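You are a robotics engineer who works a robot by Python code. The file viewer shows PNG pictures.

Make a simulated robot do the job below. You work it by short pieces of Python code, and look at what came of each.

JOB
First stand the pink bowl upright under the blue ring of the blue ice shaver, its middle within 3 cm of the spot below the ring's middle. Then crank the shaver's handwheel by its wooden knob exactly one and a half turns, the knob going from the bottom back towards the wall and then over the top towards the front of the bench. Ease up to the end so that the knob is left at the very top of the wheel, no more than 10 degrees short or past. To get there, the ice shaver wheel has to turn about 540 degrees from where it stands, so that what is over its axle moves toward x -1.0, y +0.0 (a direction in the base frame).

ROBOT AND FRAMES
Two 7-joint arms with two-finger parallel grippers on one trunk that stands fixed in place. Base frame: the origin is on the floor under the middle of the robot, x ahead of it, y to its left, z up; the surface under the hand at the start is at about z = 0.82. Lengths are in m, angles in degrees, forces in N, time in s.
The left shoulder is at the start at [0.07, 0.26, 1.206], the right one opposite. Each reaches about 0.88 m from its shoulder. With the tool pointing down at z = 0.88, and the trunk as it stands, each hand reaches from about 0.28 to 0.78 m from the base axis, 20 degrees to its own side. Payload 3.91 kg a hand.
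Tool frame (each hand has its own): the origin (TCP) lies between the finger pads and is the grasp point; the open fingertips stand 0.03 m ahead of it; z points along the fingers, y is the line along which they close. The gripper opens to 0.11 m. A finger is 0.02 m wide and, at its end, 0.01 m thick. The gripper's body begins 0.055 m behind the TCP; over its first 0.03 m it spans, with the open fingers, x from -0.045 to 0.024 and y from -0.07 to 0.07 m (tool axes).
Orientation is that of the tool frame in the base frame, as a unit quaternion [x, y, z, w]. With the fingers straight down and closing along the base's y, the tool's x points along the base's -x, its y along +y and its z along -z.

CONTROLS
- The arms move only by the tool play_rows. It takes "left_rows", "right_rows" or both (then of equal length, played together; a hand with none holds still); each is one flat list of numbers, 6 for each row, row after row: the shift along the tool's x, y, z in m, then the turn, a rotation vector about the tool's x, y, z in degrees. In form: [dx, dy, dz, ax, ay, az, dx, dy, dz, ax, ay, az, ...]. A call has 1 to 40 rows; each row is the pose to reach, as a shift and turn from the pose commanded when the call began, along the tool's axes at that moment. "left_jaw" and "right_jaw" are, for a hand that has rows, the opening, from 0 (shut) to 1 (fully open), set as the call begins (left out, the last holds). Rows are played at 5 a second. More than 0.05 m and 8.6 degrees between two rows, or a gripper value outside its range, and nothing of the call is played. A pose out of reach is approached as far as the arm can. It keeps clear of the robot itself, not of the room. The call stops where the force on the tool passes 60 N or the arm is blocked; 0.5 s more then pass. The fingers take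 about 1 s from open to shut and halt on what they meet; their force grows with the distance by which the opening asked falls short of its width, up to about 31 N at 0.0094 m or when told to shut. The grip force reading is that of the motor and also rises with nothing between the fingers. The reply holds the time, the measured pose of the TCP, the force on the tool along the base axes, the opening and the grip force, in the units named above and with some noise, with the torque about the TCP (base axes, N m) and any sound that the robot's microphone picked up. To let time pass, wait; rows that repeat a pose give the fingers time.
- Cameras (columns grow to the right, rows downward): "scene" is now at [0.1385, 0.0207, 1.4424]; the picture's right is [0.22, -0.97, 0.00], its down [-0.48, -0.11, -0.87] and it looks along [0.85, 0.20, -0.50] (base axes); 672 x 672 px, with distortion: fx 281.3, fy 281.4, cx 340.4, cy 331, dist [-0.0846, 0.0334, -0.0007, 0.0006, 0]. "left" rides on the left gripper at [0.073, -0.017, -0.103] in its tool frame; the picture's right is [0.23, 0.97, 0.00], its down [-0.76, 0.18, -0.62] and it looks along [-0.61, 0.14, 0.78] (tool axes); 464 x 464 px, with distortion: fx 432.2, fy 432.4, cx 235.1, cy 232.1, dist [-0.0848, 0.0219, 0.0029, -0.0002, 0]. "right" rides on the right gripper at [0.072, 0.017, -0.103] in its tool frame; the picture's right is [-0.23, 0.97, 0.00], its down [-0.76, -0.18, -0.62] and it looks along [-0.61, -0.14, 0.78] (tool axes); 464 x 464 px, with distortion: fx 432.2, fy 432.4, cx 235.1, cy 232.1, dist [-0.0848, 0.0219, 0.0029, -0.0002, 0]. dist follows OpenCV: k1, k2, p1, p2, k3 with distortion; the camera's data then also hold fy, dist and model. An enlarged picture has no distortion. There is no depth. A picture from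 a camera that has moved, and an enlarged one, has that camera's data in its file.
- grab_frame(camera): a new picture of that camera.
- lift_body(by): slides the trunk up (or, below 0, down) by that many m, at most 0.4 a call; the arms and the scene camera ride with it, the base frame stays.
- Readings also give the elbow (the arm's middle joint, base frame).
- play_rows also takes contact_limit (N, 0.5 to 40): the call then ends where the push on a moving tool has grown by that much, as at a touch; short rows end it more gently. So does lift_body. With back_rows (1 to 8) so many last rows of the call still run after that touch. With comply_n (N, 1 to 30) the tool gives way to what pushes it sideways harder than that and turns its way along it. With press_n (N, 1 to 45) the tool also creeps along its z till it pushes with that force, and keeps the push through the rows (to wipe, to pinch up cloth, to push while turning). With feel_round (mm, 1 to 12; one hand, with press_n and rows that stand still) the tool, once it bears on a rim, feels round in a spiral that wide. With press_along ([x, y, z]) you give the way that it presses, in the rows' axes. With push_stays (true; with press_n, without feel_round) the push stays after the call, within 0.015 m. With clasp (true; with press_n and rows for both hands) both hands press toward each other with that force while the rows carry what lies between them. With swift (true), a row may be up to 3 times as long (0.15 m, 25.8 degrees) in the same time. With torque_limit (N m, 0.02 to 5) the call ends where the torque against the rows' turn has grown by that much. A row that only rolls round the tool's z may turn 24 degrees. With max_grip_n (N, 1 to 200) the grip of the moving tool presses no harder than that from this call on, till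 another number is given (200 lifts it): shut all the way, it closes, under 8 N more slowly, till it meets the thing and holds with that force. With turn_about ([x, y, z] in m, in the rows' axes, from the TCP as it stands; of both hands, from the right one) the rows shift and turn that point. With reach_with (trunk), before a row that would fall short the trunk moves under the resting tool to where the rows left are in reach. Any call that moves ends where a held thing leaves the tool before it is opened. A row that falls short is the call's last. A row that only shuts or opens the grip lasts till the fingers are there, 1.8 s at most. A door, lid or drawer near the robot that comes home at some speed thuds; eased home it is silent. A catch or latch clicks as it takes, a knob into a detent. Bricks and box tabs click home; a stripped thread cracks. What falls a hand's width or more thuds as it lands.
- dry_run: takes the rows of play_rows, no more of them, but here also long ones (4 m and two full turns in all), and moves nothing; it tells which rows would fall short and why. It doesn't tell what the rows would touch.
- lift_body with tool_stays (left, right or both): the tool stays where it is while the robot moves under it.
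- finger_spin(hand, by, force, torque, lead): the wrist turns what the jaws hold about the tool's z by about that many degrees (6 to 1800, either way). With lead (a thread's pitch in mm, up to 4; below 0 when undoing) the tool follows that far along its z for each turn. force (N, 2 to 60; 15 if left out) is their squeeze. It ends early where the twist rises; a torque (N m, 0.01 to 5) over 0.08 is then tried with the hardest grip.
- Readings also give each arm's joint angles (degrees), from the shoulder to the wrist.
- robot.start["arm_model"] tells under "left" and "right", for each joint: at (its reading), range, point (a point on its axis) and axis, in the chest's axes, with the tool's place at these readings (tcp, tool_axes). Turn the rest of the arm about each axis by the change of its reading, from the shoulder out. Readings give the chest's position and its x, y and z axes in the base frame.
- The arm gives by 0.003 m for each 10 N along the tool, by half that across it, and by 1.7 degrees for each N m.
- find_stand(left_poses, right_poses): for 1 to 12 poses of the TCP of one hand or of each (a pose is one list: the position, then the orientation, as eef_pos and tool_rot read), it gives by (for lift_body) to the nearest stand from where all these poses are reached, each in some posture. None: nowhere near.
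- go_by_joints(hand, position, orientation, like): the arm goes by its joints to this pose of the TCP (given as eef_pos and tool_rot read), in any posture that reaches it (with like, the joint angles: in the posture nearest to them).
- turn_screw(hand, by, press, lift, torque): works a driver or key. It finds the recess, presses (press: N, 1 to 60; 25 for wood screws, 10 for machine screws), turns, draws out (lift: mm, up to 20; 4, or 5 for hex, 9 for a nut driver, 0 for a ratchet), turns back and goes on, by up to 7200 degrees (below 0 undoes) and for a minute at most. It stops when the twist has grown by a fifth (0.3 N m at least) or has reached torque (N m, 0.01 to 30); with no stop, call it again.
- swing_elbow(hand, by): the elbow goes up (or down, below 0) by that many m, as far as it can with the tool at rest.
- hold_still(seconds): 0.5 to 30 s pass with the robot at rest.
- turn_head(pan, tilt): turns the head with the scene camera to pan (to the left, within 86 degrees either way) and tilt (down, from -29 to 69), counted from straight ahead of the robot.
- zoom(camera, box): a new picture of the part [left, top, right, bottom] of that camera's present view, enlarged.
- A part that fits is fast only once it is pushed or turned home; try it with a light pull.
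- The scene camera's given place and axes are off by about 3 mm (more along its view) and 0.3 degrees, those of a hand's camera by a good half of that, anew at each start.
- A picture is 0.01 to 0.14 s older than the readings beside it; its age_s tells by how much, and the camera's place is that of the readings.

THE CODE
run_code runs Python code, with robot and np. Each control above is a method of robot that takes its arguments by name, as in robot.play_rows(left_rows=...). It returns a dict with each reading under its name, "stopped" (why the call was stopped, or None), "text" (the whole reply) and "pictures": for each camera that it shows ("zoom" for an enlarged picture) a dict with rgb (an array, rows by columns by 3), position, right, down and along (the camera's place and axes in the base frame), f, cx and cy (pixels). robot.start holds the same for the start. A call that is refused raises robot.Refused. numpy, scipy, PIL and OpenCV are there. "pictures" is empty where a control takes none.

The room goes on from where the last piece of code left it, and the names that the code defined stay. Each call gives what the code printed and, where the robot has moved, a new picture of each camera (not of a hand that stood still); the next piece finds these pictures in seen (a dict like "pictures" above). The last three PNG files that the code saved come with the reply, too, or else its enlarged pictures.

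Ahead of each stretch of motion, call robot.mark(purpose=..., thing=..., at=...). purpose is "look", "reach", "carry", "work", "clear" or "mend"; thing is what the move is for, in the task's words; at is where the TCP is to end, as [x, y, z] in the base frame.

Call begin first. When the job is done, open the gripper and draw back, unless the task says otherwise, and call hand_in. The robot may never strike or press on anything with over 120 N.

Request:
begin()

```text
The code runs in /workdir/runs/start0.
t: 0.0
left_eef_pos: [0.4556, 0.4331, 1.1971]
left_tool_rot: [0.0, 1.0, 0.0, 0.0]
left_ft_force: [-0.1, 0.3, 0.0]
left_wrist_torque: [0.0, -0.02, -0.02]
left_width: 0.1097
left_finger_force: 0.0
left_joint angles: [-20.4, 143.0, 22.2, 103.5, -66.7, 44.6, 133.8]
left_elbow: [0.2048, 0.479, 1.4907]
right_eef_pos: [0.5232, -0.0588, 1.2112]
right_tool_rot: [0.0, 1.0, 0.0, 0.0]
right_ft_force: [-0.6, 1.1, -0.5]
right_wrist_torque: [-0.02, -0.02, 0.01]
right_width: 0.1098
right_finger_force: 0.1
right_joint angles: [148.8, -4.9, -143.1, 88.3, -30.4, 59.9, -172.4]
right_elbow: [0.2849, -0.2104, 1.5144]
trunk travel left (down, up): [-0.716, 0.224]
chest position: [0.0002, 0.001, 1.2049]
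chest axes: [[1.0, 0.0004, -0.0002], [-0.0004, 1.0, -0.0002], [0.0002, 0.0002, 1.0]]
head pan, tilt: [13.0, 29.7]
at 0 s; pictures: scene, right, left
```

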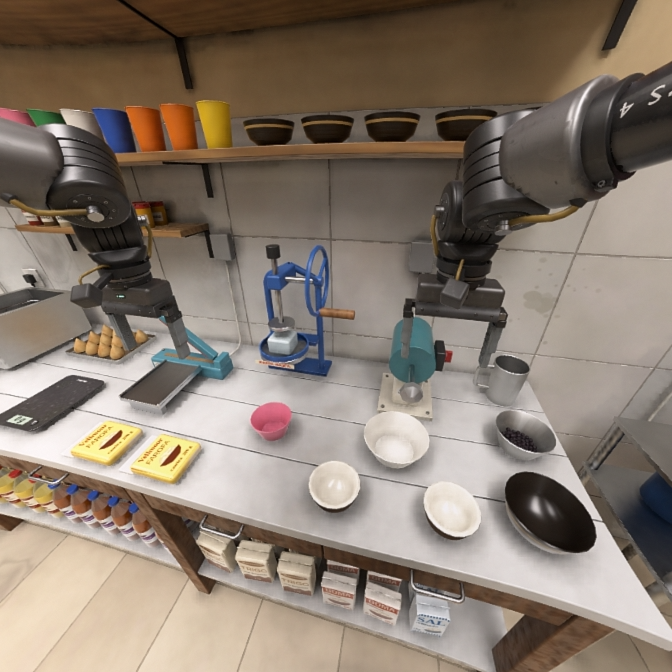

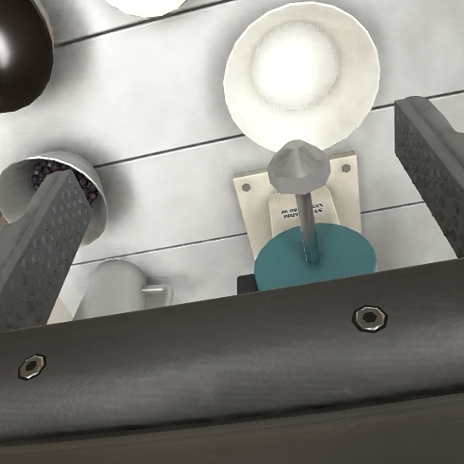

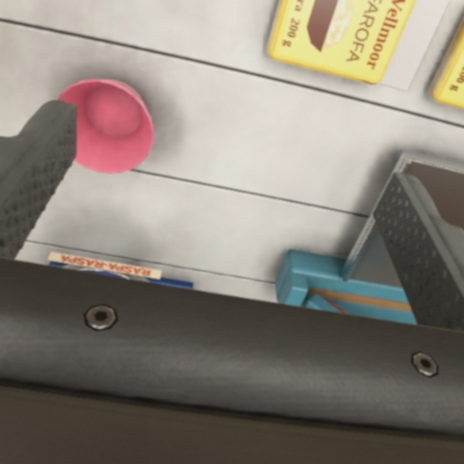

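```python
print(robot.start.keys())
print(robot.start['arm_model'])
for k,v in robot.start['pictures'].items():
    print(k,{a:b for a,b in v.items() if a!='rgb'})
z1=robot.zoom(camera='scene',box=[230,230,390,390])['pictures']['zoom']
z2=robot.zoom(camera='scene',box=[225,330,345,450])['pictures']['zoom']
print({a:b for a,b in z1.items() if a!='rgb'}, z1['rgb'].shape)
```

```text
dict_keys(['stopped', 'text', 't', 'left_eef_pos', 'left_tool_rot', 'left_ft_force', 'left_wrist_torque', 'left_width', 'left_finger_force', 'left_joint angles', 'left_elbow', 'right_eef_pos', 'right_tool_rot', 'right_ft_force', 'right_wrist_torque', 'right_width', 'right_finger_force', 'right_joint angles', 'right_elbow', 'trunk travel left (down, up)', 'chest position', 'chest axes', 'head pan, tilt', 'pictures', 'arm_model'])
{'left': {'at': [-20.41, 143.03, 22.17, 103.47, -66.67, 44.63, 133.75], 'range': [[-66.0, 170.0], [-23.0, 147.0], [-147.0, 147.0], [2.0, 144.0], [-84.0, 84.0], [-115.0, 115.0], [-172.0, 172.0]], 'point': [[0.0698, 0.1876, 0.0001], [0.0698, 0.2599, 0.0001], [0.1014, 0.3282, 0.0851], [0.2046, 0.4781, 0.2801], [0.4185, 0.3935, 0.2366], [0.4561, 0.4329, 0.1814], [0.4562, 0.4329, 0.1264]], 'axis': [[0.0, -1.0, -0.0002], [0.9373, 0.0001, -0.3486], [-0.2785, -0.6013, -0.7489], [0.1596, 0.7399, -0.6535], [-0.4914, -0.5145, -0.7027], [-0.723, 0.6909, -0.0003], [-0.0003, 0.0001, 1.0]], 'slides': [False, False, False, False, False, False, False], 'tcp': [0.4562, 0.4329, -0.0086], 'tool_axes': [[-1.0, -0.0009, -0.0003], [-0.0009, 1.0, -0.0001], [0.0003, -0.0001, -1.0]]}, 'right': {'at': [148.77, -4.89, -143.07, 88.31, -30.4, 59.9, -172.36], 'range': [[-66.0, 170.0], [-23.0, 147.0], [-147.0, 147.0], [2.0, 144.0], [-84.0, 84.0], [-115.0, 115.0], [-172.0, 172.0]], 'point': [[0.0698,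 -0.188, 0.0001], [0.0698, -0.2604, 0.0], [0.1285, -0.2507, 0.0968], [0.2856, -0.2096, 0.3082], [0.457, -0.0681, 0.2347], [0.5235, -0.0591, 0.1958], [0.5235, -0.0592, 0.1408]], 'axis': [[0.0, -1.0, -0.0002], [0.8551, 0.0001, -0.5184], [0.5165, 0.0851, 0.852], [-0.5491, 0.7965, 0.2533], [0.4969, 0.0673, 0.8652], [-0.1334, 0.9911, -0.0005], [0.0002, -0.0005, -1.0]], 'slides': [False, False, False, False, False, False, False], 'tcp': [0.5235, -0.0592, 0.0058], 'tool_axes': [[-1.0, -0.0005, -0.0002], [-0.0005, 1.0, -0.0005], [0.0002, -0.0005, -1.0]]}}
scene {'position': array([0.1385, 0.0207, 1.4424]), 'right': array([ 2.249e-01, -9.744e-01,  1.000e-04]), 'down': array([-0.4828, -0.1116, -0.8686]), 'along': array([ 0.8463,  0.1953, -0.4955]), 'f': 281.3, 'cx': 340.4, 'cy': 331.0, 'fy': 281.4, 'dist': array([-0.0846,  0.0334, -0.0007,  0.0006,  0.    ]), 'model': 'radial', 'age_s': 0.019}
right {'position': array([ 0.4517, -0.0418,  1.3148]), 'right': array([ 0.2256,  0.9742, -0.0014]), 'down': array([ 0.7625, -0.1756,  0.6227]), 'along': array([ 0.6065, -0.1415, -0.7825]), 'f': 432.2, 'cx': 235.1, 'cy': 232.1, 'fy': 432.4, 'dist': array([-0.0848,  0.0219,  0.0029, -0.0002,  0.    ]), 'model': 'radial', 'age_s': 0.024}
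left {'position': array([0.3837, 0.416 , 1.2993]), 'right': array([-0.2285,  0.9735, -0.0011]), 'down': array([0.7617, 0.1794, 0.6227]), 'along': array([ 0.6064,  0.1415, -0.7825]), 'f': 432.2, 'cx': 235.1, 'cy': 232.1, 'fy': 432.4, 'dist': array([-0.0848,  0.0219,  0.0029, -0.0002,  0.    ]), 'model': 'radial', 'age_s': 0.039}
{'position': array([0.1385, 0.0207, 1.4424]), 'right': array([ 2.249e-01, -9.744e-01,  1.000e-04]), 'down': array([-0.4828, -0.1116, -0.8686]), 'along': array([ 0.8463,  0.1953, -0.4955]), 'f': 1158.3, 'cx': 465.2, 'cy': 424.7, 'age_s': 0.019} (672, 672, 3)
at 0 s; pictures: 002_zoom.png, 003_zoom.png
```

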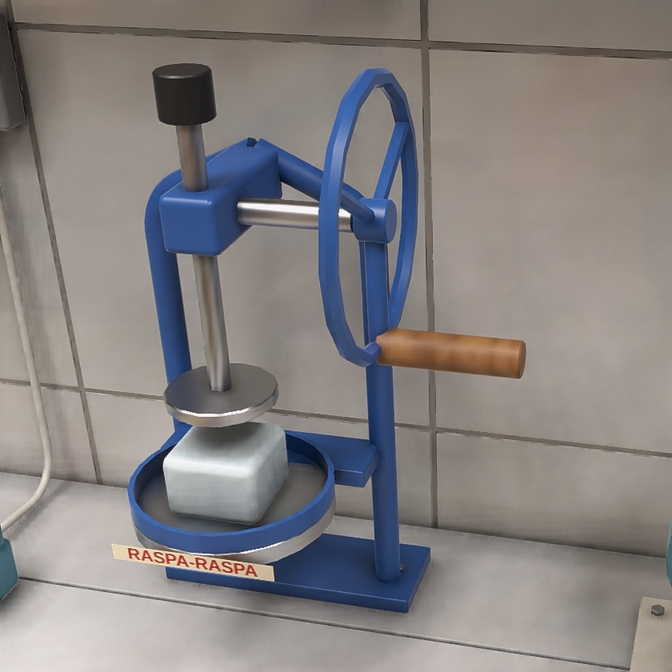

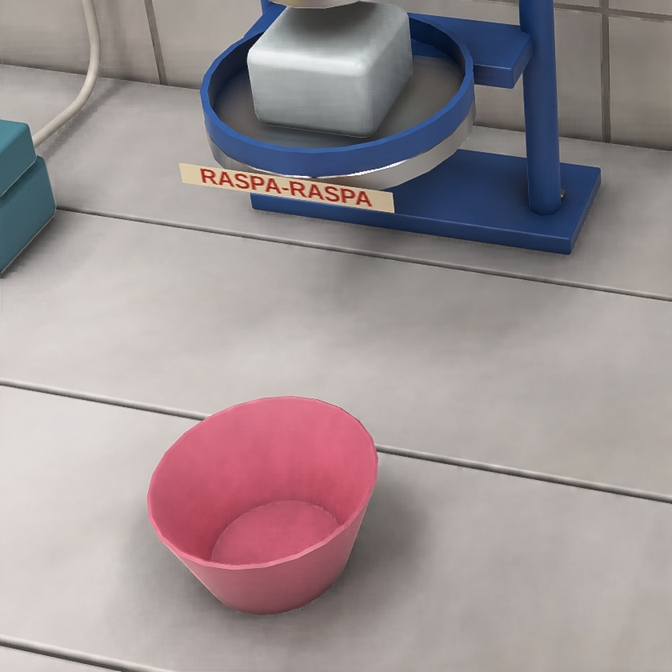

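```python
import cv2
from PIL import Image, ImageDraw
from scipy.spatial.transform import Rotation as Rot
from scipy.optimize import least_squares
def ray(p,u,v):
    fy=p.get('fy',p['f'])
    if 'dist' in p and p['dist'] is not None:
        K=np.array([[p['f'],0,p['cx']],[0,fy,p['cy']],[0,0,1.]])
        x,y=cv2.undistortPoints(np.array([[[u,v]]],float),K,np.array(p['dist'],float))[0,0]
    else:
        x,y=(u-p['cx'])/p['f'],(v-p['cy'])/fy
    d=np.array(p['right'])*x+np.array(p['down'])*y+np.array(p['along'])
    return np.array(p['position']),d/np.linalg.norm(d)
def proj(p,X):
    X=np.atleast_2d(X)-np.array(p['position'])
    x=X@np.array(p['right']);y=X@np.array(p['down']);z=X@np.array(p['along'])
    x=x/z;y=y/z
    if 'dist' in p and p['dist'] is not None:
        k1,k2,p1,p2,k3=p['dist'];r2=x*x+y*y;s=1+k1*r2+k2*r2*r2+k3*r2**3
        x,y=x*s+2*p1*x*y+p2*(r2+2*x*x),y*s+p1*(r2+2*y*y)+2*p2*x*y
    return np.c_[x*p['f']+p['cx'],y*p.get('fy',p['f'])+p['cy']]
def onplane(p,u,v,val,ax=2):
    o,d=ray(p,u,v);return o+d*(val-o[ax])/d[ax]
def tri(*obs):
    A=np.zeros((3,3));b=np.zeros(3);rs=[]
    for p,u,v in obs:
        o,d=ray(p,u,v);M=np.eye(3)-np.outer(d,d);A+=M;b+=M@o;rs.append((o,M))
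    X=np.linalg.solve(A,b)
    return X,[round(float(np.linalg.norm(M@(X-o))),4) for o,M in rs]
np.set_printoptions(precision=4,suppress=True)
zl1=robot.zoom(camera='left',box=[30,150,210,330])['pictures']['zoom']
zl2=robot.zoom(camera='left',box=[40,60,170,190])['pictures']['zoom']
z3=robot.zoom(camera='scene',box=[255,235,365,345])['pictures']['zoom']
print(zl1['rgb'].shape)
```

```text
(464, 464, 3)
at 0 s; pictures: 004_zoom.png, 005_zoom.png, 006_zoom.png
```

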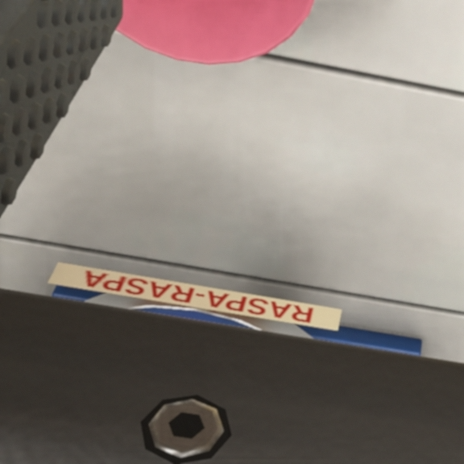

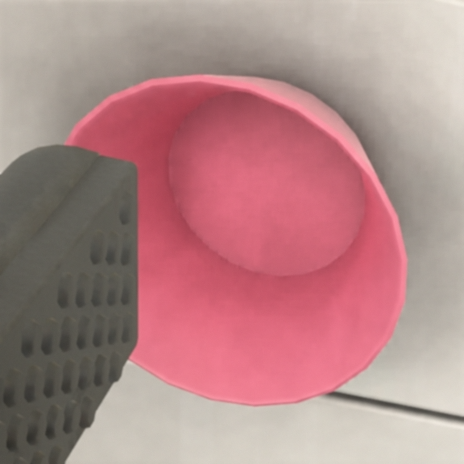

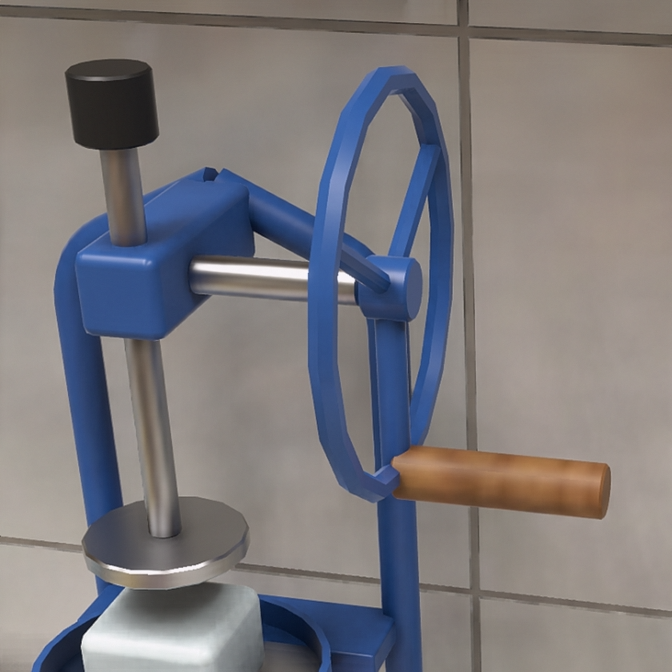

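```python
for n,a,b in [('TL',(179,163),(339,330)),('BL',(183,185),(341,310)),('TR',(393,193),(48,283)),('BR',(394,213),(58,263))]:
    print(n,tri((z2,*a),(zl1,*b)))
print('base front-left bottom',tri((z2,253,208),(zl1,421,339)))
for n,uv in [('base FL bot',(253,208)),('base FR bot',(569,254)),('base BR bot',(599,182))]:
    print(n,onplane(z2,*uv,0.82))
def fitcircle(obs,x0):
    def res(q):
        out=[]
        for p,pts in obs:
            for u,v in pts:
                X=onplane(p,u,v,q[2]);out.append(np.hypot(X[0]-q[0],X[1]-q[1])-q[3])
        return out
    r=least_squares(res,x0);return r.x,np.abs(r.fun).max()
rimS=[(148,500),(160,465),(190,431),(240,403),(295,396),(340,409),(371,437),(378,465),(366,505),(330,540),(280,563),(230,570),(185,560),(158,535)]
rimL=[(72,135),(105,99),(160,78),(215,75),(393,215),(407,270),(392,335),(345,385),(260,405),(190,392),(135,363)]
print('rim',fitcircle([(z2,rimS),(zl2,rimL)],[0.55,0.3,0.87,0.05]))
botS=[(212,552),(228,523),(260,505),(295,501),(325,510),(338,522)]
botL=[(170,165),(185,120),(225,93),(185,220),(230,262),(285,275),(340,255),(364,205)]
print('bot',fitcircle([(z2,botS),(zl2,botL)],[0.55,0.3,0.83,0.03]))
```

```text
TL (array([0.7274, 0.4119, 0.9657]), [0.0028, 0.0028])
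BL (array([0.7271, 0.4112, 0.9526]), [0.002, 0.002])
TR (array([0.7266, 0.291 , 0.9669]), [0.0028, 0.0028])
BR (array([0.7258, 0.2911, 0.9549]), [0.0026, 0.0026])
base front-left bottom (array([0.8758, 0.4613, 0.817 ]), [0.0035, 0.0035])
base FL bot [0.8774 0.4602 0.82  ]
base FR bot [0.8784 0.2423 0.82  ]
base BR bot [0.9574 0.243  0.82  ]
rim (array([0.6111, 0.3211, 0.8767, 0.0544]), np.float64(0.004706622548635783))
bot (array([0.6112, 0.3222, 0.8248, 0.0326]), np.float64(0.003745070860066646))
at 0 s; pictures: none, as the robot has not moved
```

```python
z4=robot.zoom(camera='scene',box=[250,310,320,380])['pictures']['zoom']
z5=robot.zoom(camera='scene',box=[282,240,362,320])['pictures']['zoom']
z6=robot.zoom(camera='scene',box=[180,120,540,480])['pictures']['zoom']
```

```text
at 0 s; pictures: 007_zoom.png, 008_zoom.png, 009_zoom.png
```

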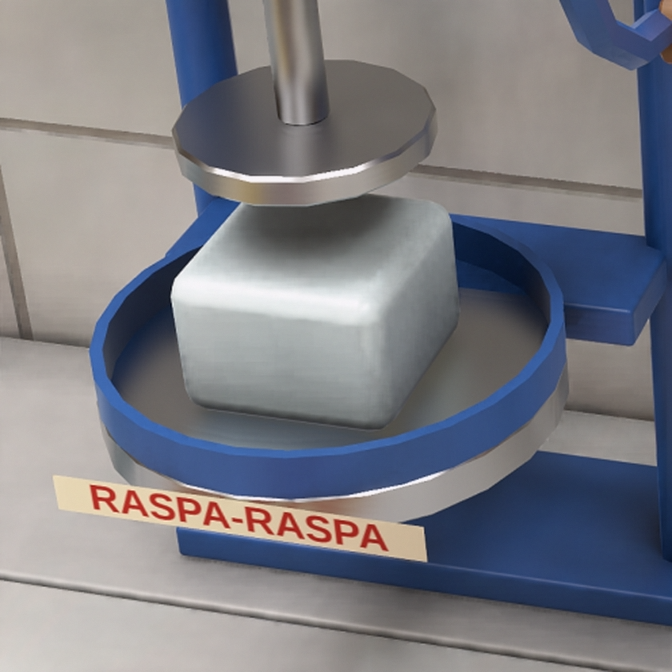

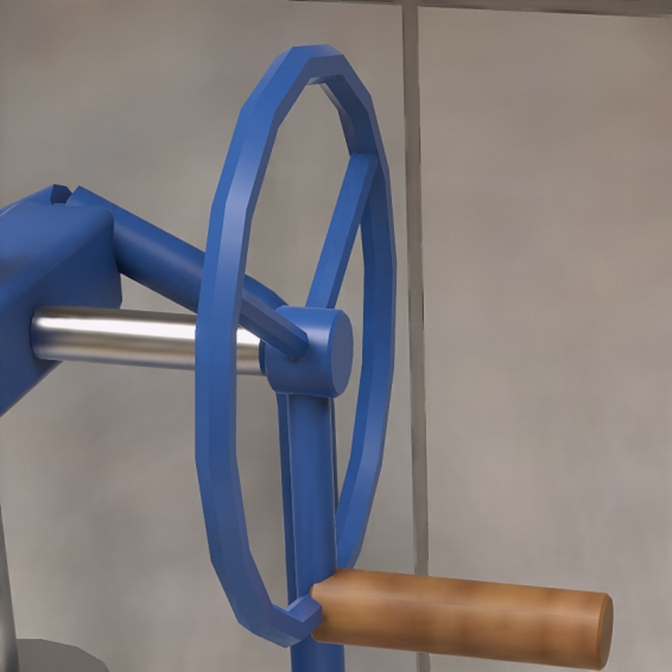

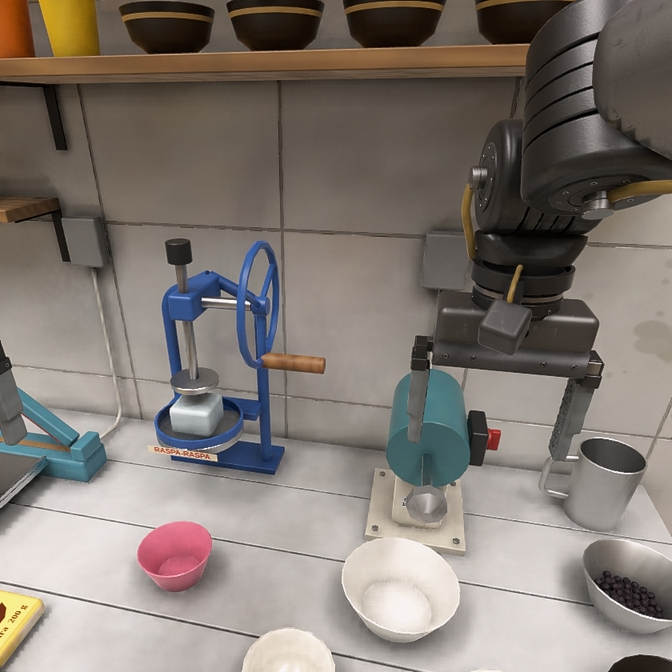

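```python
ring=[(90,352),(97,388),(125,417),(175,442),(240,456),(310,457),(385,449),(455,425),(510,393),(548,355),(566,315),(556,278),(525,248),(470,223),(165,258),(125,285),(100,318)]
for y0 in (0.349,0.351,0.353):
    def res(q):
        return [np.hypot(*(onplane(z4,u,v,q[1])[:2]-[q[0],y0]))-q[2] for u,v in ring]
    r=least_squares(res,[0.8,0.98,0.075]);print(y0,r.x,np.abs(r.fun).max())
    print(' shaft foot',onplane(z4,302,114,y0,1),'cap top',onplane(z3,108,71,y0,1))
for x0 in (0.80,0.81):
    print('hub face',onplane(z5,342,353,x0,0),'axle at box',onplane(z5,38,333,x0,0))
    print('knob end',onplane(z5,606,630,x0,0),'knob root',onplane(z5,322,605,x0,0), 'knob top/bot',onplane(z5,470,578,x0,0),onplane(z5,467,655,x0,0))
    print('wheel top',onplane(z5,310,62,x0,0))
print('wall',onplane(z6,300,441,0.82),onplane(z6,500,467,0.82))
```

```text
0.349 [0.8003 0.9874 0.0744] 0.0008374785004942875
 shaft foot [0.7984 0.349  1.064 ] cap top [0.7967 0.349  1.2806]
0.351 [0.8043 0.9846 0.0748] 0.0008425804157068673
 shaft foot [0.8025 0.351  1.0617] cap top [0.8008 0.351  1.2796]
0.353 [0.8084 0.9819 0.0753] 0.0008476823284008089
 shaft foot [0.8065 0.353  1.0594] cap top [0.8048 0.353  1.2786]
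hub face [0.8    0.2206 1.195 ] axle at box [0.8    0.3211 1.1935]
knob end [0.8    0.1355 1.109 ] knob root [0.8    0.2303 1.1076] knob top/bot [0.8    0.1803 1.1227] [0.8    0.1814 1.0948]
wheel top [0.8    0.2274 1.2831]
hub face [0.81   0.2236 1.1913] axle at box [0.81   0.3257 1.1898]
knob end [0.81   0.1373 1.104 ] knob root [0.81   0.2335 1.1025] knob top/bot [0.81   0.1827 1.1178] [0.81   0.1838 1.0895]
wheel top [0.81   0.2305 1.2807]
wall [1.0015 0.2187 0.82  ] [ 1.0038 -0.1922  0.82  ]
at 0 s; pictures: none, as the robot has not moved
```

```python
h1=robot.zoom(camera='scene',box=[55,200,225,370])['pictures']['zoom']
h2=robot.zoom(camera='scene',box=[370,190,550,370])['pictures']['zoom']
```

```text
at 0 s; pictures: 010_zoom.png, 011_zoom.png
```

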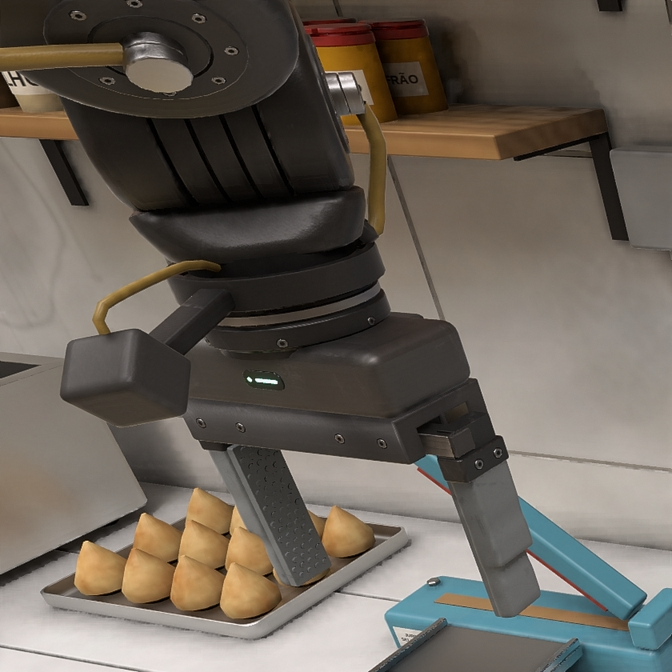

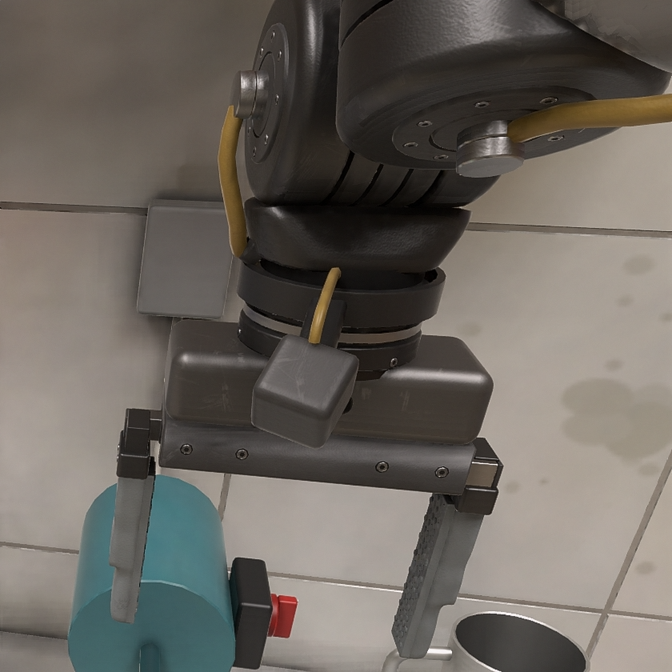

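```python
S=robot.start
R0=Rot.from_quat([0,1,0,0]).as_matrix()
def toolcam(p,pos):
    q=dict(p);q['position']=R0.T@(np.array(p['position'])-pos)
    for k in('right','down','along'):q[k]=R0.T@np.array(p[k])
    return q
t1=toolcam(h1,np.array(S['left_eef_pos']));t2=toolcam(h2,np.array(S['right_eef_pos']))
def overlay(p,groups,name):
    im=Image.fromarray(p['rgb']).copy();d=ImageDraw.Draw(im)
    for pts,c in groups:
        for u,v in proj(p,np.array(pts)):d.ellipse([u-1.5,v-1.5,u+1.5,v+1.5],fill=c)
    im.save(name)
def boxedges(c,ax,h,n=12):
    out=[]
    for i in range(3):
        j,k=(i+1)%3,(i+2)%3
        for s in(-1,1):
            for t in(-1,1):
                for a in np.linspace(-1,1,n):out.append(np.array(c)+a*h[i]*ax[i]+s*h[j]*ax[j]+t*h[k]*ax[k])
    return np.array(out)
def circ(c,r,a=(1,0,0),b=(0,1,0),n=60):
    t=np.linspace(0,2*np.pi,n,endpoint=False);return np.array(c)+r*np.outer(np.cos(t),a)+r*np.outer(np.sin(t),b)
camL=np.array([[0.23,0.97,0],[-0.76,0.18,-0.62],[-0.61,0.14,0.78]]);camR=np.array([[-0.23,0.97,0],[-0.76,-0.18,-0.62],[-0.61,-0.14,0.78]])
body=boxedges([-0.0105,0,-0.07],np.eye(3),[0.0345,0.07,0.015])
for t,c,ax,n in[(t1,[0.073,-0.017,-0.103],camL,'o1.png'),(t2,[0.072,0.017,-0.103],camR,'o2.png')]:
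    overlay(t,[(boxedges(np.array(c)-0.0135*ax[2],ax,[0.0135]*3),'red'),(body,'lime'),(circ([0,0,-0.125],0.04),'yellow'),(boxedges([0,0.06,-0.005],np.eye(3),[0.01,0.005,0.035]),'cyan'),(boxedges([0,-0.06,-0.005],np.eye(3),[0.01,0.005,0.035]),'cyan')],n)
```

```text
at 0 s; pictures: o1.png, o2.png
```

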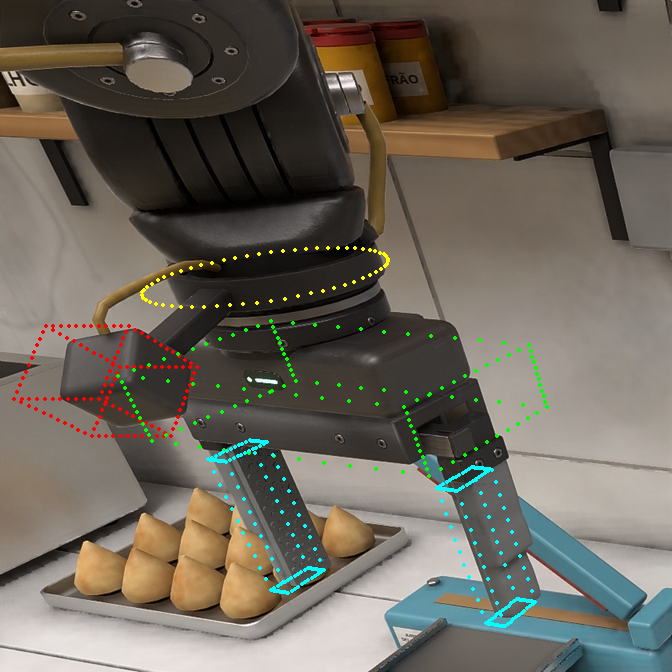

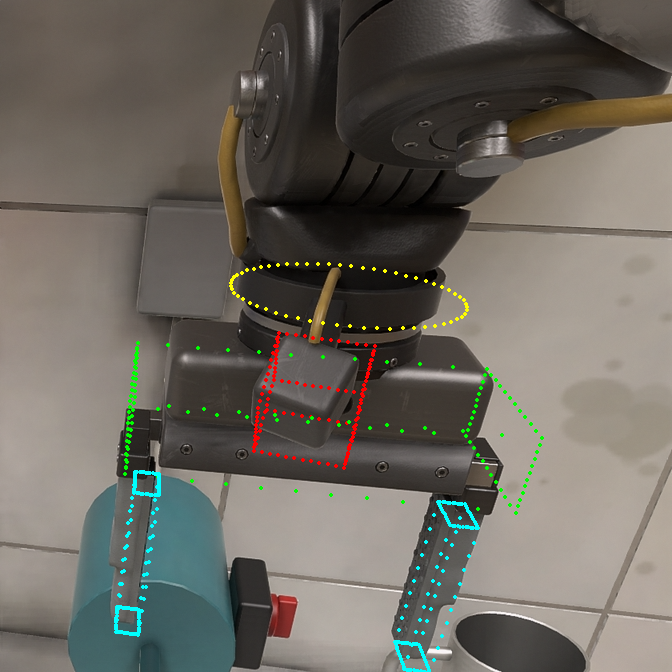

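```python
from scipy.spatial.transform import Slerp
AM=S['arm_model']['left']
def fk(q,chest=np.array([0.0002,0.001,1.2049])):
    R=np.eye(3);t=np.zeros(3);pts=[]
    for i in range(7):
        p=np.array(AM['point'][i]);a=np.array(AM['axis'][i]);a/=np.linalg.norm(a)
        pts.append(R@p+t+chest)
        Ri=Rot.from_rotvec(a*np.radians(q[i]-AM['at'][i])).as_matrix()
        t=R@(p-Ri@p)+t;R=R@Ri
    return R@np.array(AM['tcp'])+t+chest,R@np.array(AM['tool_axes']).T,np.array(pts)
def Rpitch(th,yaw=0):
    th=np.radians(th);z=np.array([np.cos(th),0,-np.sin(th)]);y=np.array([0,1.,0])
    return Rot.from_euler('z',yaw,degrees=True).as_matrix()@np.c_[np.cross(y,z),y,z]
cmd=[np.array(S['left_eef_pos']),Rot.from_quat(S['left_tool_rot']).as_matrix()]
def torows(path,base=None):
    p0,Rb=base or cmd;out=[]
    for p,R in path:
        out+=list(Rb.T@(np.array(p)-p0))+list(Rot.from_matrix(Rb.T@R).as_rotvec(degrees=True))
    return [float(x) for x in out]
def ease(s):return 0.5-0.5*np.cos(np.pi*s)
def bez(P,s):
    P=[np.array(p,float) for p in P]
    while len(P)>1:P=[a*(1-s)+b*s for a,b in zip(P,P[1:])]
    return P[0]
def curve(P,Ra,Rb,n,r0=0,r1=1):
    sl=Slerp([0,1],Rot.from_matrix([Ra,Rb]))
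    return [(bez(P,ease(i/n)),sl(ease(np.clip((i/n-r0)/(r1-r0),0,1))).as_matrix()) for i in range(1,n+1)]
def steps(path):
    pp=[tuple(cmd)]+path
    return max(np.linalg.norm(a[0]-b[0]) for a,b in zip(pp,pp[1:])),max(np.degrees(Rot.from_matrix(a[1].T@b[1]).magnitude()) for a,b in zip(pp,pp[1:]))
def show(r):
    for k in r:
        if k.startswith('left') or k in('t','stopped','chest position') or 'sound' in k:print(k,r[k])
def play(path,**kw):
    global last
    r=robot.play_rows(left_rows=torows(path),**kw);last=r
    if r['stopped']:cmd[:]=[np.array(r['left_eef_pos']),Rot.from_quat(r['left_tool_rot']).as_matrix()]
    else:cmd[:]=[np.array(path[-1][0]),path[-1][1]]
    return r
Rg=Rpitch(35);Pg=np.array([0.581,0.3215,0.857]);Ppre=Pg-0.08*Rg[:,2]
path1=curve([cmd[0],[0.46,0.36,1.07],Ppre-0.06*Rg[:,2]+[0,0,0.02],Ppre],cmd[1],Rg,16,0,0.9)
print(steps(path1))
def Rcrank(yaw):
    return Rot.from_euler('z',yaw,degrees=True).as_matrix()@np.array([[0,-1,0],[0,0,-1],[1,0,0.]]).T
Rc=Rcrank(12)
test=path1+[(Pg,Rg),(np.array([0.772,0.351,0.862]),Rg),(np.array([0.66,0.351,0.9]),Rg),(np.array([0.66,0.17,1.1]),Rc)]+[(np.array([0.803+0.085*np.sin(a),0.165,1.193-0.085*np.cos(a)]),Rc) for a in np.radians(np.arange(0,361,45))]
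print(robot.dry_run(left_rows=torows(test))['text'])
```

```text
(np.float64(0.03424102129496805), np.float64(5.974858038387327))
left hand would fall short: row 13, 14, 15, 16, 17, 18, 19, 20, 21, 22, 23, 24, 25, 26, 27, 28, 29 (row 13: joint 1, 2 at its end (1 is at the shoulder); short by 0.007 m and 1.0 degrees; another posture of the arm reaches the last pose; with reach_with the robot looks for a place from which the rows are in reach)
at 0 s; pictures: scene
```

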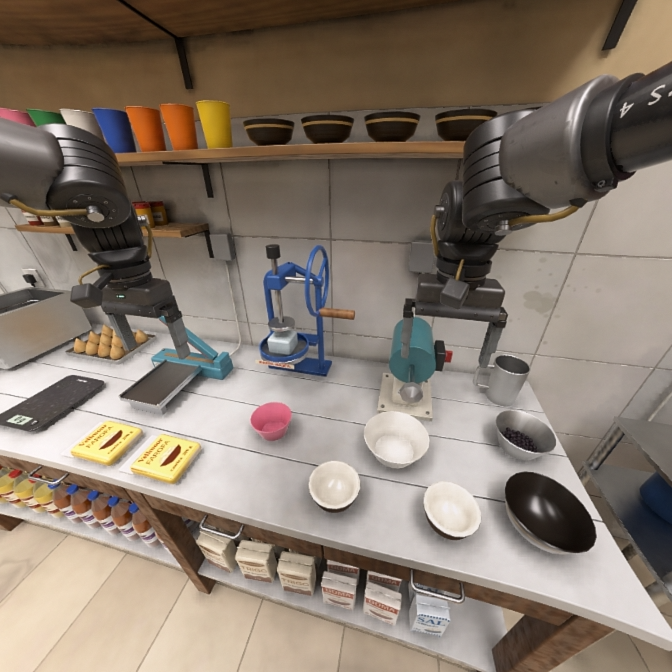

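```python
lo,hi=np.array(AM['range']).T
def ik(p,R,q0,w=1e-5,chest=np.array([0.0002,0.001,1.2049])):
    def res(q):
        a,b,_=fk(q,chest);return np.r_[a-p,0.3*Rot.from_matrix(R.T@b).as_rotvec(),w*(q-q0)]
    r=least_squares(res,np.clip(q0,lo+1,hi-1),bounds=(lo,hi),max_nfev=60)
    return r.x,np.linalg.norm(r.fun[:6])
rng=np.random.default_rng(0)
for n,p,R in[('pre',Ppre,Rg),('place',np.array([0.772,0.351,0.858]),Rg),('crank',np.array([0.803,0.165,1.108]),Rc)]:
    sol=[]
    for i in range(25):
        q,e=ik(p,R,rng.uniform(lo,hi))
        if e<0.001:sol.append(q)
    print(n)
    for q in sorted(sol,key=lambda q:q[0]):print(np.round(q),fk(q)[2][3])
```

```text
pre
[  9.  27.   4. 129. -68. -67.  84.] [0.1515 0.437  0.8786]
[  9.  36.  -6. 130. -57. -66.  86.] [0.1503 0.4808 0.906 ]
[ 11.  15.  17. 129. -84. -67.  81.] [0.1665 0.3677 0.8536]
[ 12.  44. -16. 130. -47. -66.  87.] [0.1553 0.5167 0.9377]
[ 38.  63. -63. 130. -17. -65.  94.] [0.2041 0.5839 1.057 ]
[ 60.  65. -93. 130.  -5. -65.  96.] [0.2348 0.5891 1.1086]
[ 63.  64. -97. 130.  -4. -65.  97.] [0.2388 0.5888 1.1147]
[  96.   53. -147.  130.   20.  -65.  102.] [0.3105 0.5547 1.2061]
place
[ 36.  16.  -5.  68. -19. -46.  24.] [0.311  0.3611 0.9292]
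[ 40.  26. -25.  68. -22. -41.  46.] [0.316  0.4139 0.9595]
[ 49.  34. -49.  68. -21. -35.  68.] [0.3299 0.4546 1.0072]
[ 53.  36. -57.  68. -20. -34.  74.] [0.3356 0.4629 1.0237]
[ 59.  38. -70.  68. -19. -32.  84.] [0.3455 0.4717 1.0504]
[ 66.  39. -86.  69. -16. -29.  94.] [0.3577 0.4754 1.081 ]
[ 68.  39. -90.  69. -15. -29.  97.] [0.3612 0.4753 1.0891]
[ 71.  39. -96.  69. -14. -28. 102.] [0.3668 0.4742 1.1021]
[ 73.  39. -99.  69. -14. -28. 104.] [0.3693 0.4733 1.1076]
[  75.   38. -103.   69.  -13.  -27.  106.] [0.3728 0.4717 1.1152]
[  88.   32. -134.   69.   -5.  -25.  128.] [0.4014 0.4433 1.1716]
crank
[ 45. -19.  -3.  77.  31. -25.  64.] [0.345  0.1353 0.9753]
[ 45. -16.  -9.  77.  33. -27.  68.] [0.3498 0.1535 0.9718]
[ 45. -23.   3.  77.  27. -23.  58.] [0.3402 0.1147 0.9818]
[ 45. -23.   3.  77.  27. -23.  58.] [0.3402 0.1147 0.9818]
[ 45. -23.   3.  77.  27. -23.  58.] [0.3402 0.1147 0.9818]
[ 45. -23.   3.  77.  27. -23.  58.] [0.3402 0.1147 0.9818]
[ 46. -14. -11.  77.  35. -28.  70.] [0.3521 0.162  0.9708]
[ 46. -12. -15.  76.  36. -29.  73.] [0.3554 0.174  0.9701]
[ 47.  -8. -22.  76.  39. -32.  79.] [0.3621 0.1963 0.9712]
[ 49.  -3. -31.  75.  42. -36.  87.] [0.3713 0.225  0.9767]
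[ 50.  -1. -34.  75.  43. -38.  90.] [0.375  0.2355 0.9802]
[ 53.   4. -44.  75.  45. -43.  98.] [0.3851 0.2636 0.993 ]
[ 60.  12. -63.  74.  46. -52. 116.] [0.4041 0.311  1.0316]
[ 69.  17. -80.  75.  42. -61. 135.] [0.4183 0.3421 1.0775]
[ 72.  18. -85.  76.  40. -63. 142.] [0.4221 0.3495 1.0937]
[  84.   20. -102.   78.   23.  -70.  172.] [0.4323 0.3648 1.1586]
[ 100.   15. -120.   78.  -20.  -70. -133.] [0.4401 0.3325 1.2511]
[ 108.    4. -138.   75.  -41.  -62.  -96.] [0.4379 0.2644 1.299 ]
at 0 s; pictures: none, as the robot has not moved
```

```python
q0=np.array(S['left_joint angles'])
Ppre=Pg-0.075*Rg[:,2]+[0,0,0.02]
print(Ppre)
for like in([12,44,-16,130,-47,-66,87],[24,56,-42,130,-28,-65,91],[38,63,-63,130,-17,-65,94],[60,65,-93,130,-5,-65,96]):
    q1,e=ik(Ppre,Rg,np.array(like,float));print(np.round(q1),e)
    for s in np.linspace(0,1,9):
        p,R,pts=fk(q0+(q1-q0)*s);print('  ',p,R[:,2],'elbow',pts[3])
print('shelf front',onplane(z6,300,70,0.8,0),onplane(z6,300,80,1.0,0),onplane(z6,58,85,1.0,0))
```

```text
[0.5196 0.3215 0.92  ]
[ 20.  47. -21. 131. -60. -66. 105.] 6.513174087220053e-06
   [0.4563 0.4339 1.1963] [ 0.0005 -0.     -1.    ] elbow [0.2047 0.4792 1.4849]
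   [0.4488 0.502  1.1599] [ 0.1493  0.0109 -0.9887] elbow [0.166  0.5404 1.4434]
   [0.4412 0.5472 1.1104] [ 0.2752  0.0247 -0.9611] elbow [0.1335 0.5886 1.386 ]
   [0.4387 0.5662 1.0537] [ 0.3838  0.0361 -0.9227] elbow [0.111  0.6216 1.3164]
   [0.4445 0.5583 0.9975] [ 0.4811  0.0417 -0.8757] elbow [0.1011 0.6378 1.2395]
   [0.4589 0.5251 0.9501] [ 0.5721  0.0402 -0.8192] elbow [0.105  0.6364 1.1607]
   [0.4795 0.4706 0.9186] [ 0.6594  0.0318 -0.7512] elbow [0.1224 0.6175 1.0856]
   [0.5017 0.4004 0.9079] [ 0.7425  0.0176 -0.6696] elbow [0.1515 0.5821 1.0196]
   [0.5196 0.3215 0.92  ] [ 0.8192 -0.     -0.5736] elbow [0.189  0.5317 0.9669]
[ 32.  58. -44. 131. -43. -65. 107.] 6.074352998102449e-06
   [0.4563 0.4339 1.1963] [ 0.0005 -0.     -1.    ] elbow [0.2047 0.4792 1.4849]
   [0.4486 0.5078 1.1638] [ 0.1613  0.025  -0.9866] elbow [0.1616 0.5354 1.4508]
   [0.4405 0.5572 1.1167] [ 0.2958  0.0474 -0.9541] elbow [0.1262 0.5811 1.4012]
   [0.4384 0.5784 1.061 ] [ 0.4099  0.0623 -0.91  ] elbow [0.1027 0.6145 1.3396]
   [0.4457 0.5704 1.0048] [ 0.5097  0.0677 -0.8577] elbow [0.0939 0.6341 1.2709]
   [0.4621 0.5354 0.9569] [ 0.5993  0.0631 -0.798 ] elbow [0.101  0.6393 1.2004]
   [0.4839 0.4777 0.9246] [ 0.6808  0.0494 -0.7308] elbow [0.1236 0.63   1.1337]
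   [0.5052 0.4038 0.9121] [ 0.7544  0.0278 -0.6559] elbow [0.1595 0.6066 1.076 ]
   [0.5196 0.3215 0.92  ] [ 0.8192 -0.     -0.5736] elbow [0.2052 0.5703 1.0312]
[ 45.  63. -64. 131. -32. -65. 108.] 5.6081450831770255e-06
   [0.4563 0.4339 1.1963] [ 0.0005 -0.     -1.    ] elbow [0.2047 0.4792 1.4849]
   [0.4461 0.515  1.1673] [ 0.1725  0.0331 -0.9845] elbow [0.1551 0.5337 1.455 ]
   [0.4353 0.569  1.1208] [ 0.3133  0.0593 -0.9478] elbow [0.1152 0.5785 1.4081]
   [0.4321 0.5914 1.0635] [ 0.4303  0.0742 -0.8996] elbow [0.09   0.6119 1.3486]
   [0.4408 0.5815 1.0052] [ 0.5303  0.0768 -0.8443] elbow [0.0826 0.6325 1.2823]
   [0.4601 0.5424 0.9563] [ 0.6178  0.0681 -0.7833] elbow [0.0942 0.6397 1.2157]
   [0.4845 0.4801 0.9244] [ 0.6948  0.0504 -0.7174] elbow [0.1235 0.6335 1.1553]
   [0.5067 0.4034 0.9127] [ 0.7618  0.0266 -0.6473] elbow [0.1675 0.6145 1.1068]
   [0.5196 0.3215 0.92  ] [ 0.8192 -0.     -0.5736] elbow [0.2213 0.5837 1.0743]
[ 67.  64. -94. 131. -20. -65. 110.] 5.10452231167969e-06
   [0.4563 0.4339 1.1963] [ 0.0005 -0.     -1.    ] elbow [0.2047 0.4792 1.4849]
   [0.4404 0.527  1.171 ] [ 0.1893  0.0378 -0.9812] elbow [0.1437 0.5341 1.4582]
   [0.4237 0.5871 1.122 ] [ 0.3386  0.0624 -0.9389] elbow [0.0961 0.5792 1.4105]
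   [0.4191 0.6083 1.0585] [ 0.4589  0.0702 -0.8857] elbow [0.0687 0.6125 1.3484]
   [0.4313 0.591  0.9949] [ 0.5588  0.0628 -0.8269] elbow [0.0652 0.633  1.2807]
   [0.4567 0.5415 0.9448] [ 0.6426  0.0447 -0.7649] elbow [0.0859 0.6401 1.2171]
   [0.4859 0.471  0.9163] [ 0.7124  0.0226 -0.7014] elbow [0.1273 0.6343 1.1662]
   [0.5088 0.393  0.9097] [ 0.77    0.0046 -0.638 ] elbow [0.1832 0.6165 1.1348]
   [0.5196 0.3215 0.92  ] [ 0.8192 -0.     -0.5736] elbow [0.2457 0.5883 1.1266]
shelf front [0.8    0.1728 1.4817] [1.     0.2188 1.481 ] [1.     0.6329 1.478 ]
at 0 s; pictures: none, as the robot has not moved
```

```python
Ppre=np.array([0.513,0.3215,0.935])
q1,e=ik(Ppre,Rg,np.array([20,50,-32,130,-40,-65,92.]));print(q1,e)
robot.mark(purpose='reach',thing='pink bowl',at=[float(x) for x in Pg])
r=robot.go_by_joints(hand='left',position=[float(x) for x in Ppre],orientation=[float(x) for x in Rot.from_matrix(Rg).as_quat()],like=[float(x) for x in q1])
print(r['text'])
cmd[:]=[Ppre.copy(),Rg.copy()]
```

```text
[ 35.1346  55.9697 -40.5328 133.6075 -62.8391 -65.3034 123.2805] 1.246500582731926e-05
t: 3.6
left_eef_pos: [0.5132, 0.322, 0.9356]
left_tool_rot: [0.0, 0.887, -0.001, 0.462]
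left_ft_force: [-0.2, 0.1, -0.3]
left_wrist_torque: [0.01, 0.0, 0.05]
left_width: 0.1097
left_finger_force: 0.0
left_joint angles: [34.4, 56.3, -40.1, 133.5, -61.3, -65.1, 121.7]
left_elbow: [0.218, 0.5608, 1.0308]
right_eef_pos: [0.5234, -0.0584, 1.2112]
right_tool_rot: [-0.001, 1.0, -0.001, 0.0]
right_ft_force: [1.0, 0.1, 1.1]
right_wrist_torque: [-0.02, 0.02, 0.01]
right_width: 0.1098
right_finger_force: 0.0
right_joint angles: [148.7, -5.0, -143.0, 88.2, -30.5, 60.0, -172.4]
right_elbow: [0.2849, -0.2104, 1.5144]
trunk travel left (down, up): [-0.716, 0.224]
chest position: [0.0002, 0.0012, 1.2048]
chest axes: [[1.0, 0.0, -0.0001], [0.0, 1.0, -0.0003], [0.0001, 0.0003, 1.0]]
head pan, tilt: [13.0, 29.7]
at 4 s; pictures: scene, left
```

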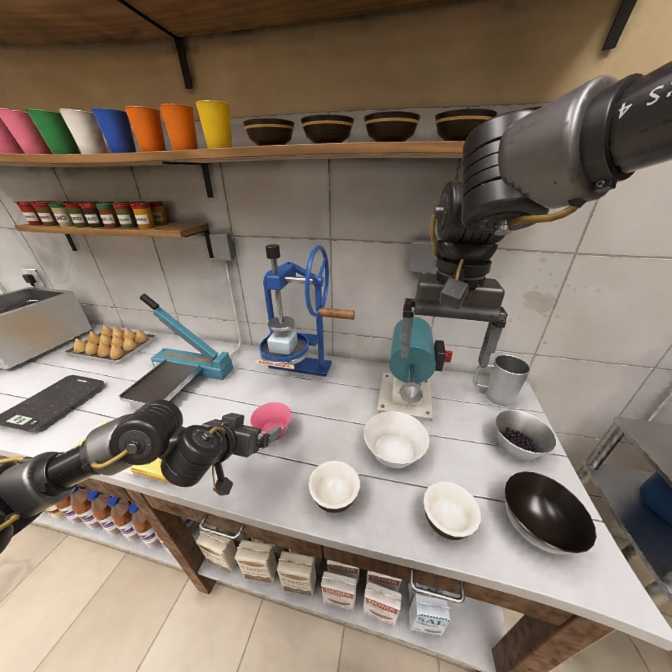

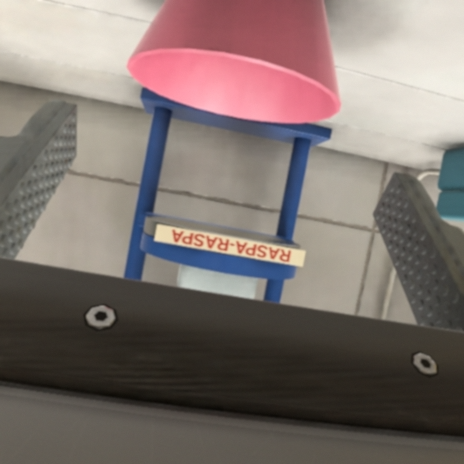

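```python
L1=seen['left']
zl3=robot.zoom(camera='left',box=[115,150,325,360])['pictures']['zoom']
zl4=robot.zoom(camera='left',box=[115,0,355,240])['pictures']['zoom']
h3=robot.zoom(camera='scene',box=[180,385,300,505])['pictures']['zoom']
print({a:b for a,b in L1.items() if a!='rgb'})
```

```text
{'position': array([0.3862, 0.3053, 0.9358]), 'right': array([-0.1271,  0.974 , -0.1875]), 'down': array([-0.0741,  0.1792,  0.981 ]), 'along': array([0.9892, 0.1386, 0.0494]), 'f': 432.2, 'cx': 235.1, 'cy': 232.1, 'fy': 432.4, 'dist': array([-0.0848,  0.0219,  0.0029, -0.0002,  0.    ]), 'model': 'radial', 'age_s': 0.025}
at 4 s; pictures: 016_zoom.png, 017_zoom.png, 018_zoom.png
```

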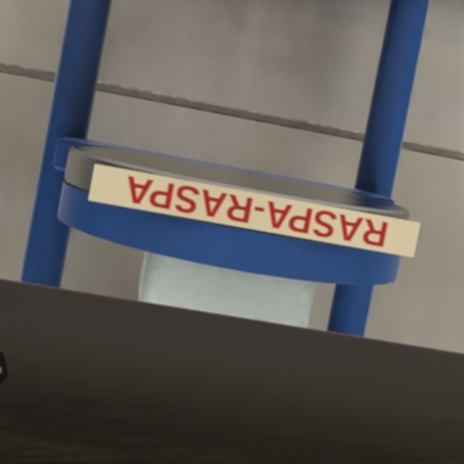

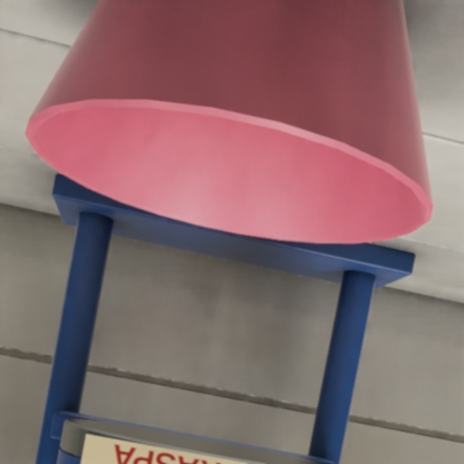

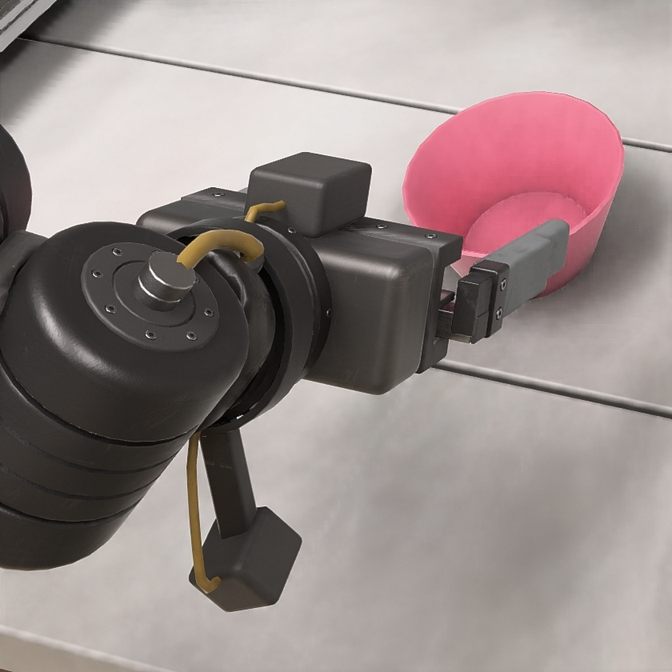

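```python
for n,a,b,c in [('TL',(179,163),(339,330),(414,257)),('BL',(183,185),(341,310),(420,222)),('TR',(393,193),(48,283),(88,199)),('BR',(394,213),(58,263),(95,164))]:
    print(n,tri((z2,*a),(zl1,*b),(zl3,*c)),tri((zl1,*b),(zl3,*c)))
print('base FL',tri((z2,253,208),(zl1,421,339),(zl4,415,253)),tri((zl1,421,339),(zl4,415,253)))
print('base FR',tri((z2,569,254),(zl4,56,173)))
rimL2=[(26,130),(45,110),(100,99),(160,101),(230,111),(300,129),(370,158),(415,183),(432,210),(415,232),(370,242),(310,242),(230,230),(150,212),(90,189),(45,160)]
def fit2(obs,x0):
    def res(q):
        C=circ(q[:3],q[3],n=1440);out=[]
        for p,pts in obs:
            uv=proj(p,C);dist=np.linalg.norm(q[:3]-p['position'])
            for a in pts:out.append(np.linalg.norm(uv-a,axis=1).min()/p['f']*dist)
        return out
    r=least_squares(res,x0,diff_step=1e-3);return r.x,np.abs(r.fun).max()
print('rim',fit2([(z2,rimS),(zl2,rimL),(zl4,rimL2)],[0.611,0.321,0.877,0.054]),fit2([(zl2,rimL),(zl4,rimL2)],[0.611,0.321,0.877,0.054]))
print('ring sides',onplane(zl3,60,200,0.803,0),onplane(zl3,399,268,0.803,0))
def T(pts,p=None,R=None):
    p=cmd[0] if p is None else p;R=cmd[1] if R is None else R
    return np.array(pts)@R.T+p
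overlay(h3,[(T(boxedges([-0.0335,0,-0.075],np.eye(3),[0.0115,0.017,0.015])),'red'),(T(circ([0,0,-0.12],0.037)),'yellow'),(T(boxedges([0,-0.06,-0.005],np.eye(3),[0.01,0.005,0.035])),'cyan'),(T(boxedges(np.array([0.073,-0.017,-0.103])-0.0135*camL[2],camL,[0.0115]*3)),'lime')],'o1.png')
```

```text
TL (array([0.7236, 0.4113, 0.9693]), [0.0034, 0.003, 0.0014]) (array([0.7197, 0.4119, 0.9696]), [0.0007, 0.0007])
BL (array([0.7235, 0.4108, 0.9562]), [0.0028, 0.0021, 0.0015]) (array([0.7204, 0.4114, 0.9567]), [0.0003, 0.0003])
TR (array([0.7244, 0.2911, 0.9693]), [0.0028, 0.0031, 0.0009]) (array([0.7202, 0.2924, 0.9695]), [0.0007, 0.0007])
BR (array([0.7241, 0.2913, 0.9568]), [0.0026, 0.0028, 0.0008]) (array([0.7202, 0.2924, 0.9571]), [0.0005, 0.0005])
base FL (array([0.8725, 0.4609, 0.8202]), [0.0038, 0.0035, 0.0014]) (array([0.8662, 0.4608, 0.8221]), [0.0006, 0.0006])
base FR (array([0.8777, 0.2419, 0.8204]), [0.0003, 0.0003])
rim (array([0.6116, 0.3214, 0.8757, 0.0547]), np.float64(0.0038471193370959245)) (array([0.608 , 0.3229, 0.8765, 0.0543]), np.float64(0.001341405665914795))
ring sides [0.803  0.2766 0.9807] [0.803  0.4317 0.9845]
at 4 s; pictures: o1.png
```

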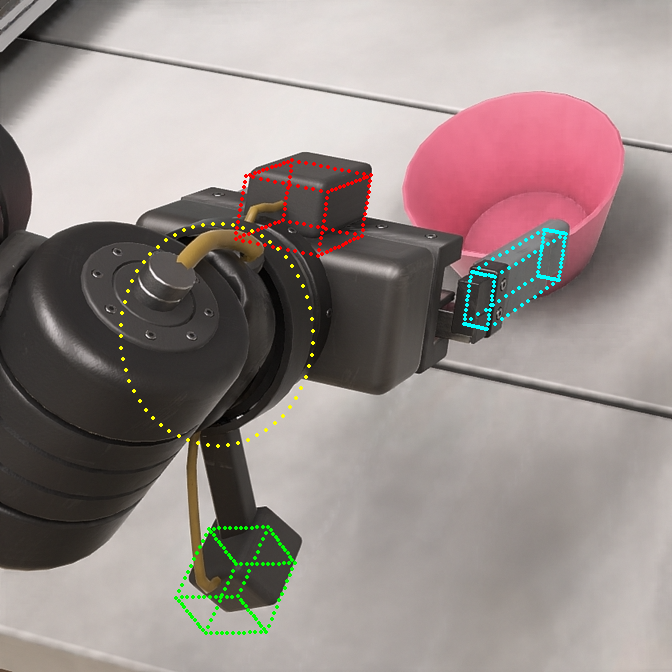

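```python
Pg=np.array([0.581,0.3225,0.855])
path=curve([cmd[0],Pg-0.072*Rg[:,2],Pg-0.04*Rg[:,2],Pg],Rg,Rg,9)
print(steps(path))
print(robot.dry_run(left_rows=torows(path+[(np.array([0.771,0.352,0.861]),Rg)]))['text'])
robot.mark(purpose='reach',thing='pink bowl',at=[float(x) for x in Pg])
r=play(path);show(r)
if not r['stopped'] and np.linalg.norm(r['left_ft_force'])<3 and np.linalg.norm(np.array(r['left_eef_pos'])-Pg)<0.003:
    Lpre=robot.grab_frame(camera='left')['pictures']['left']
    r=play([(Pg,Rg)],left_jaw=0,max_grip_n=10);show(r)
zz=robot.zoom(camera='scene',box=[205,385,315,495])['pictures']['zoom']
```

```text
(np.float64(0.0177522459732395), np.float64(0.0))
every row is in reach
stopped None
t 5.6
left_eef_pos [0.5806, 0.3236, 0.855]
left_tool_rot [0.001, 0.887, -0.002, 0.462]
left_ft_force [-0.7, -0.3, 0.0]
left_wrist_torque [-0.04, 0.01, -0.03]
left_width 0.1097
left_finger_force 0.1
left_joint angles [18.9, 45.2, -33.9, 113.0, -16.0, -56.9, 67.3]
left_elbow [0.1852, 0.5154, 0.9496]
left joints allow a turn about the tool's z of [270.0, -170.0]
chest position [0.0003, 0.001, 1.2048]
stopped None
t 7.5
left_eef_pos [0.5807, 0.3232, 0.8551]
left_tool_rot [0.001, 0.887, -0.002, 0.462]
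left_ft_force [0.0, 0.4, -0.3]
left_mean force [-0.11, 0.26, 0.22]
left_wrist_torque [0.05, 0.0, 0.01]
left_width 0.0929
left_finger_force 8.1
left_joint angles [18.9, 45.2, -33.9, 113.0, -16.0, -56.9, 67.2]
left_elbow [0.1845, 0.5148, 0.9508]
left joints allow a turn about the tool's z of [270.0, -170.0]
chest position [0.0001, 0.001, 1.2048]
at 8 s; pictures: scene, left, 023_zoom.png
```

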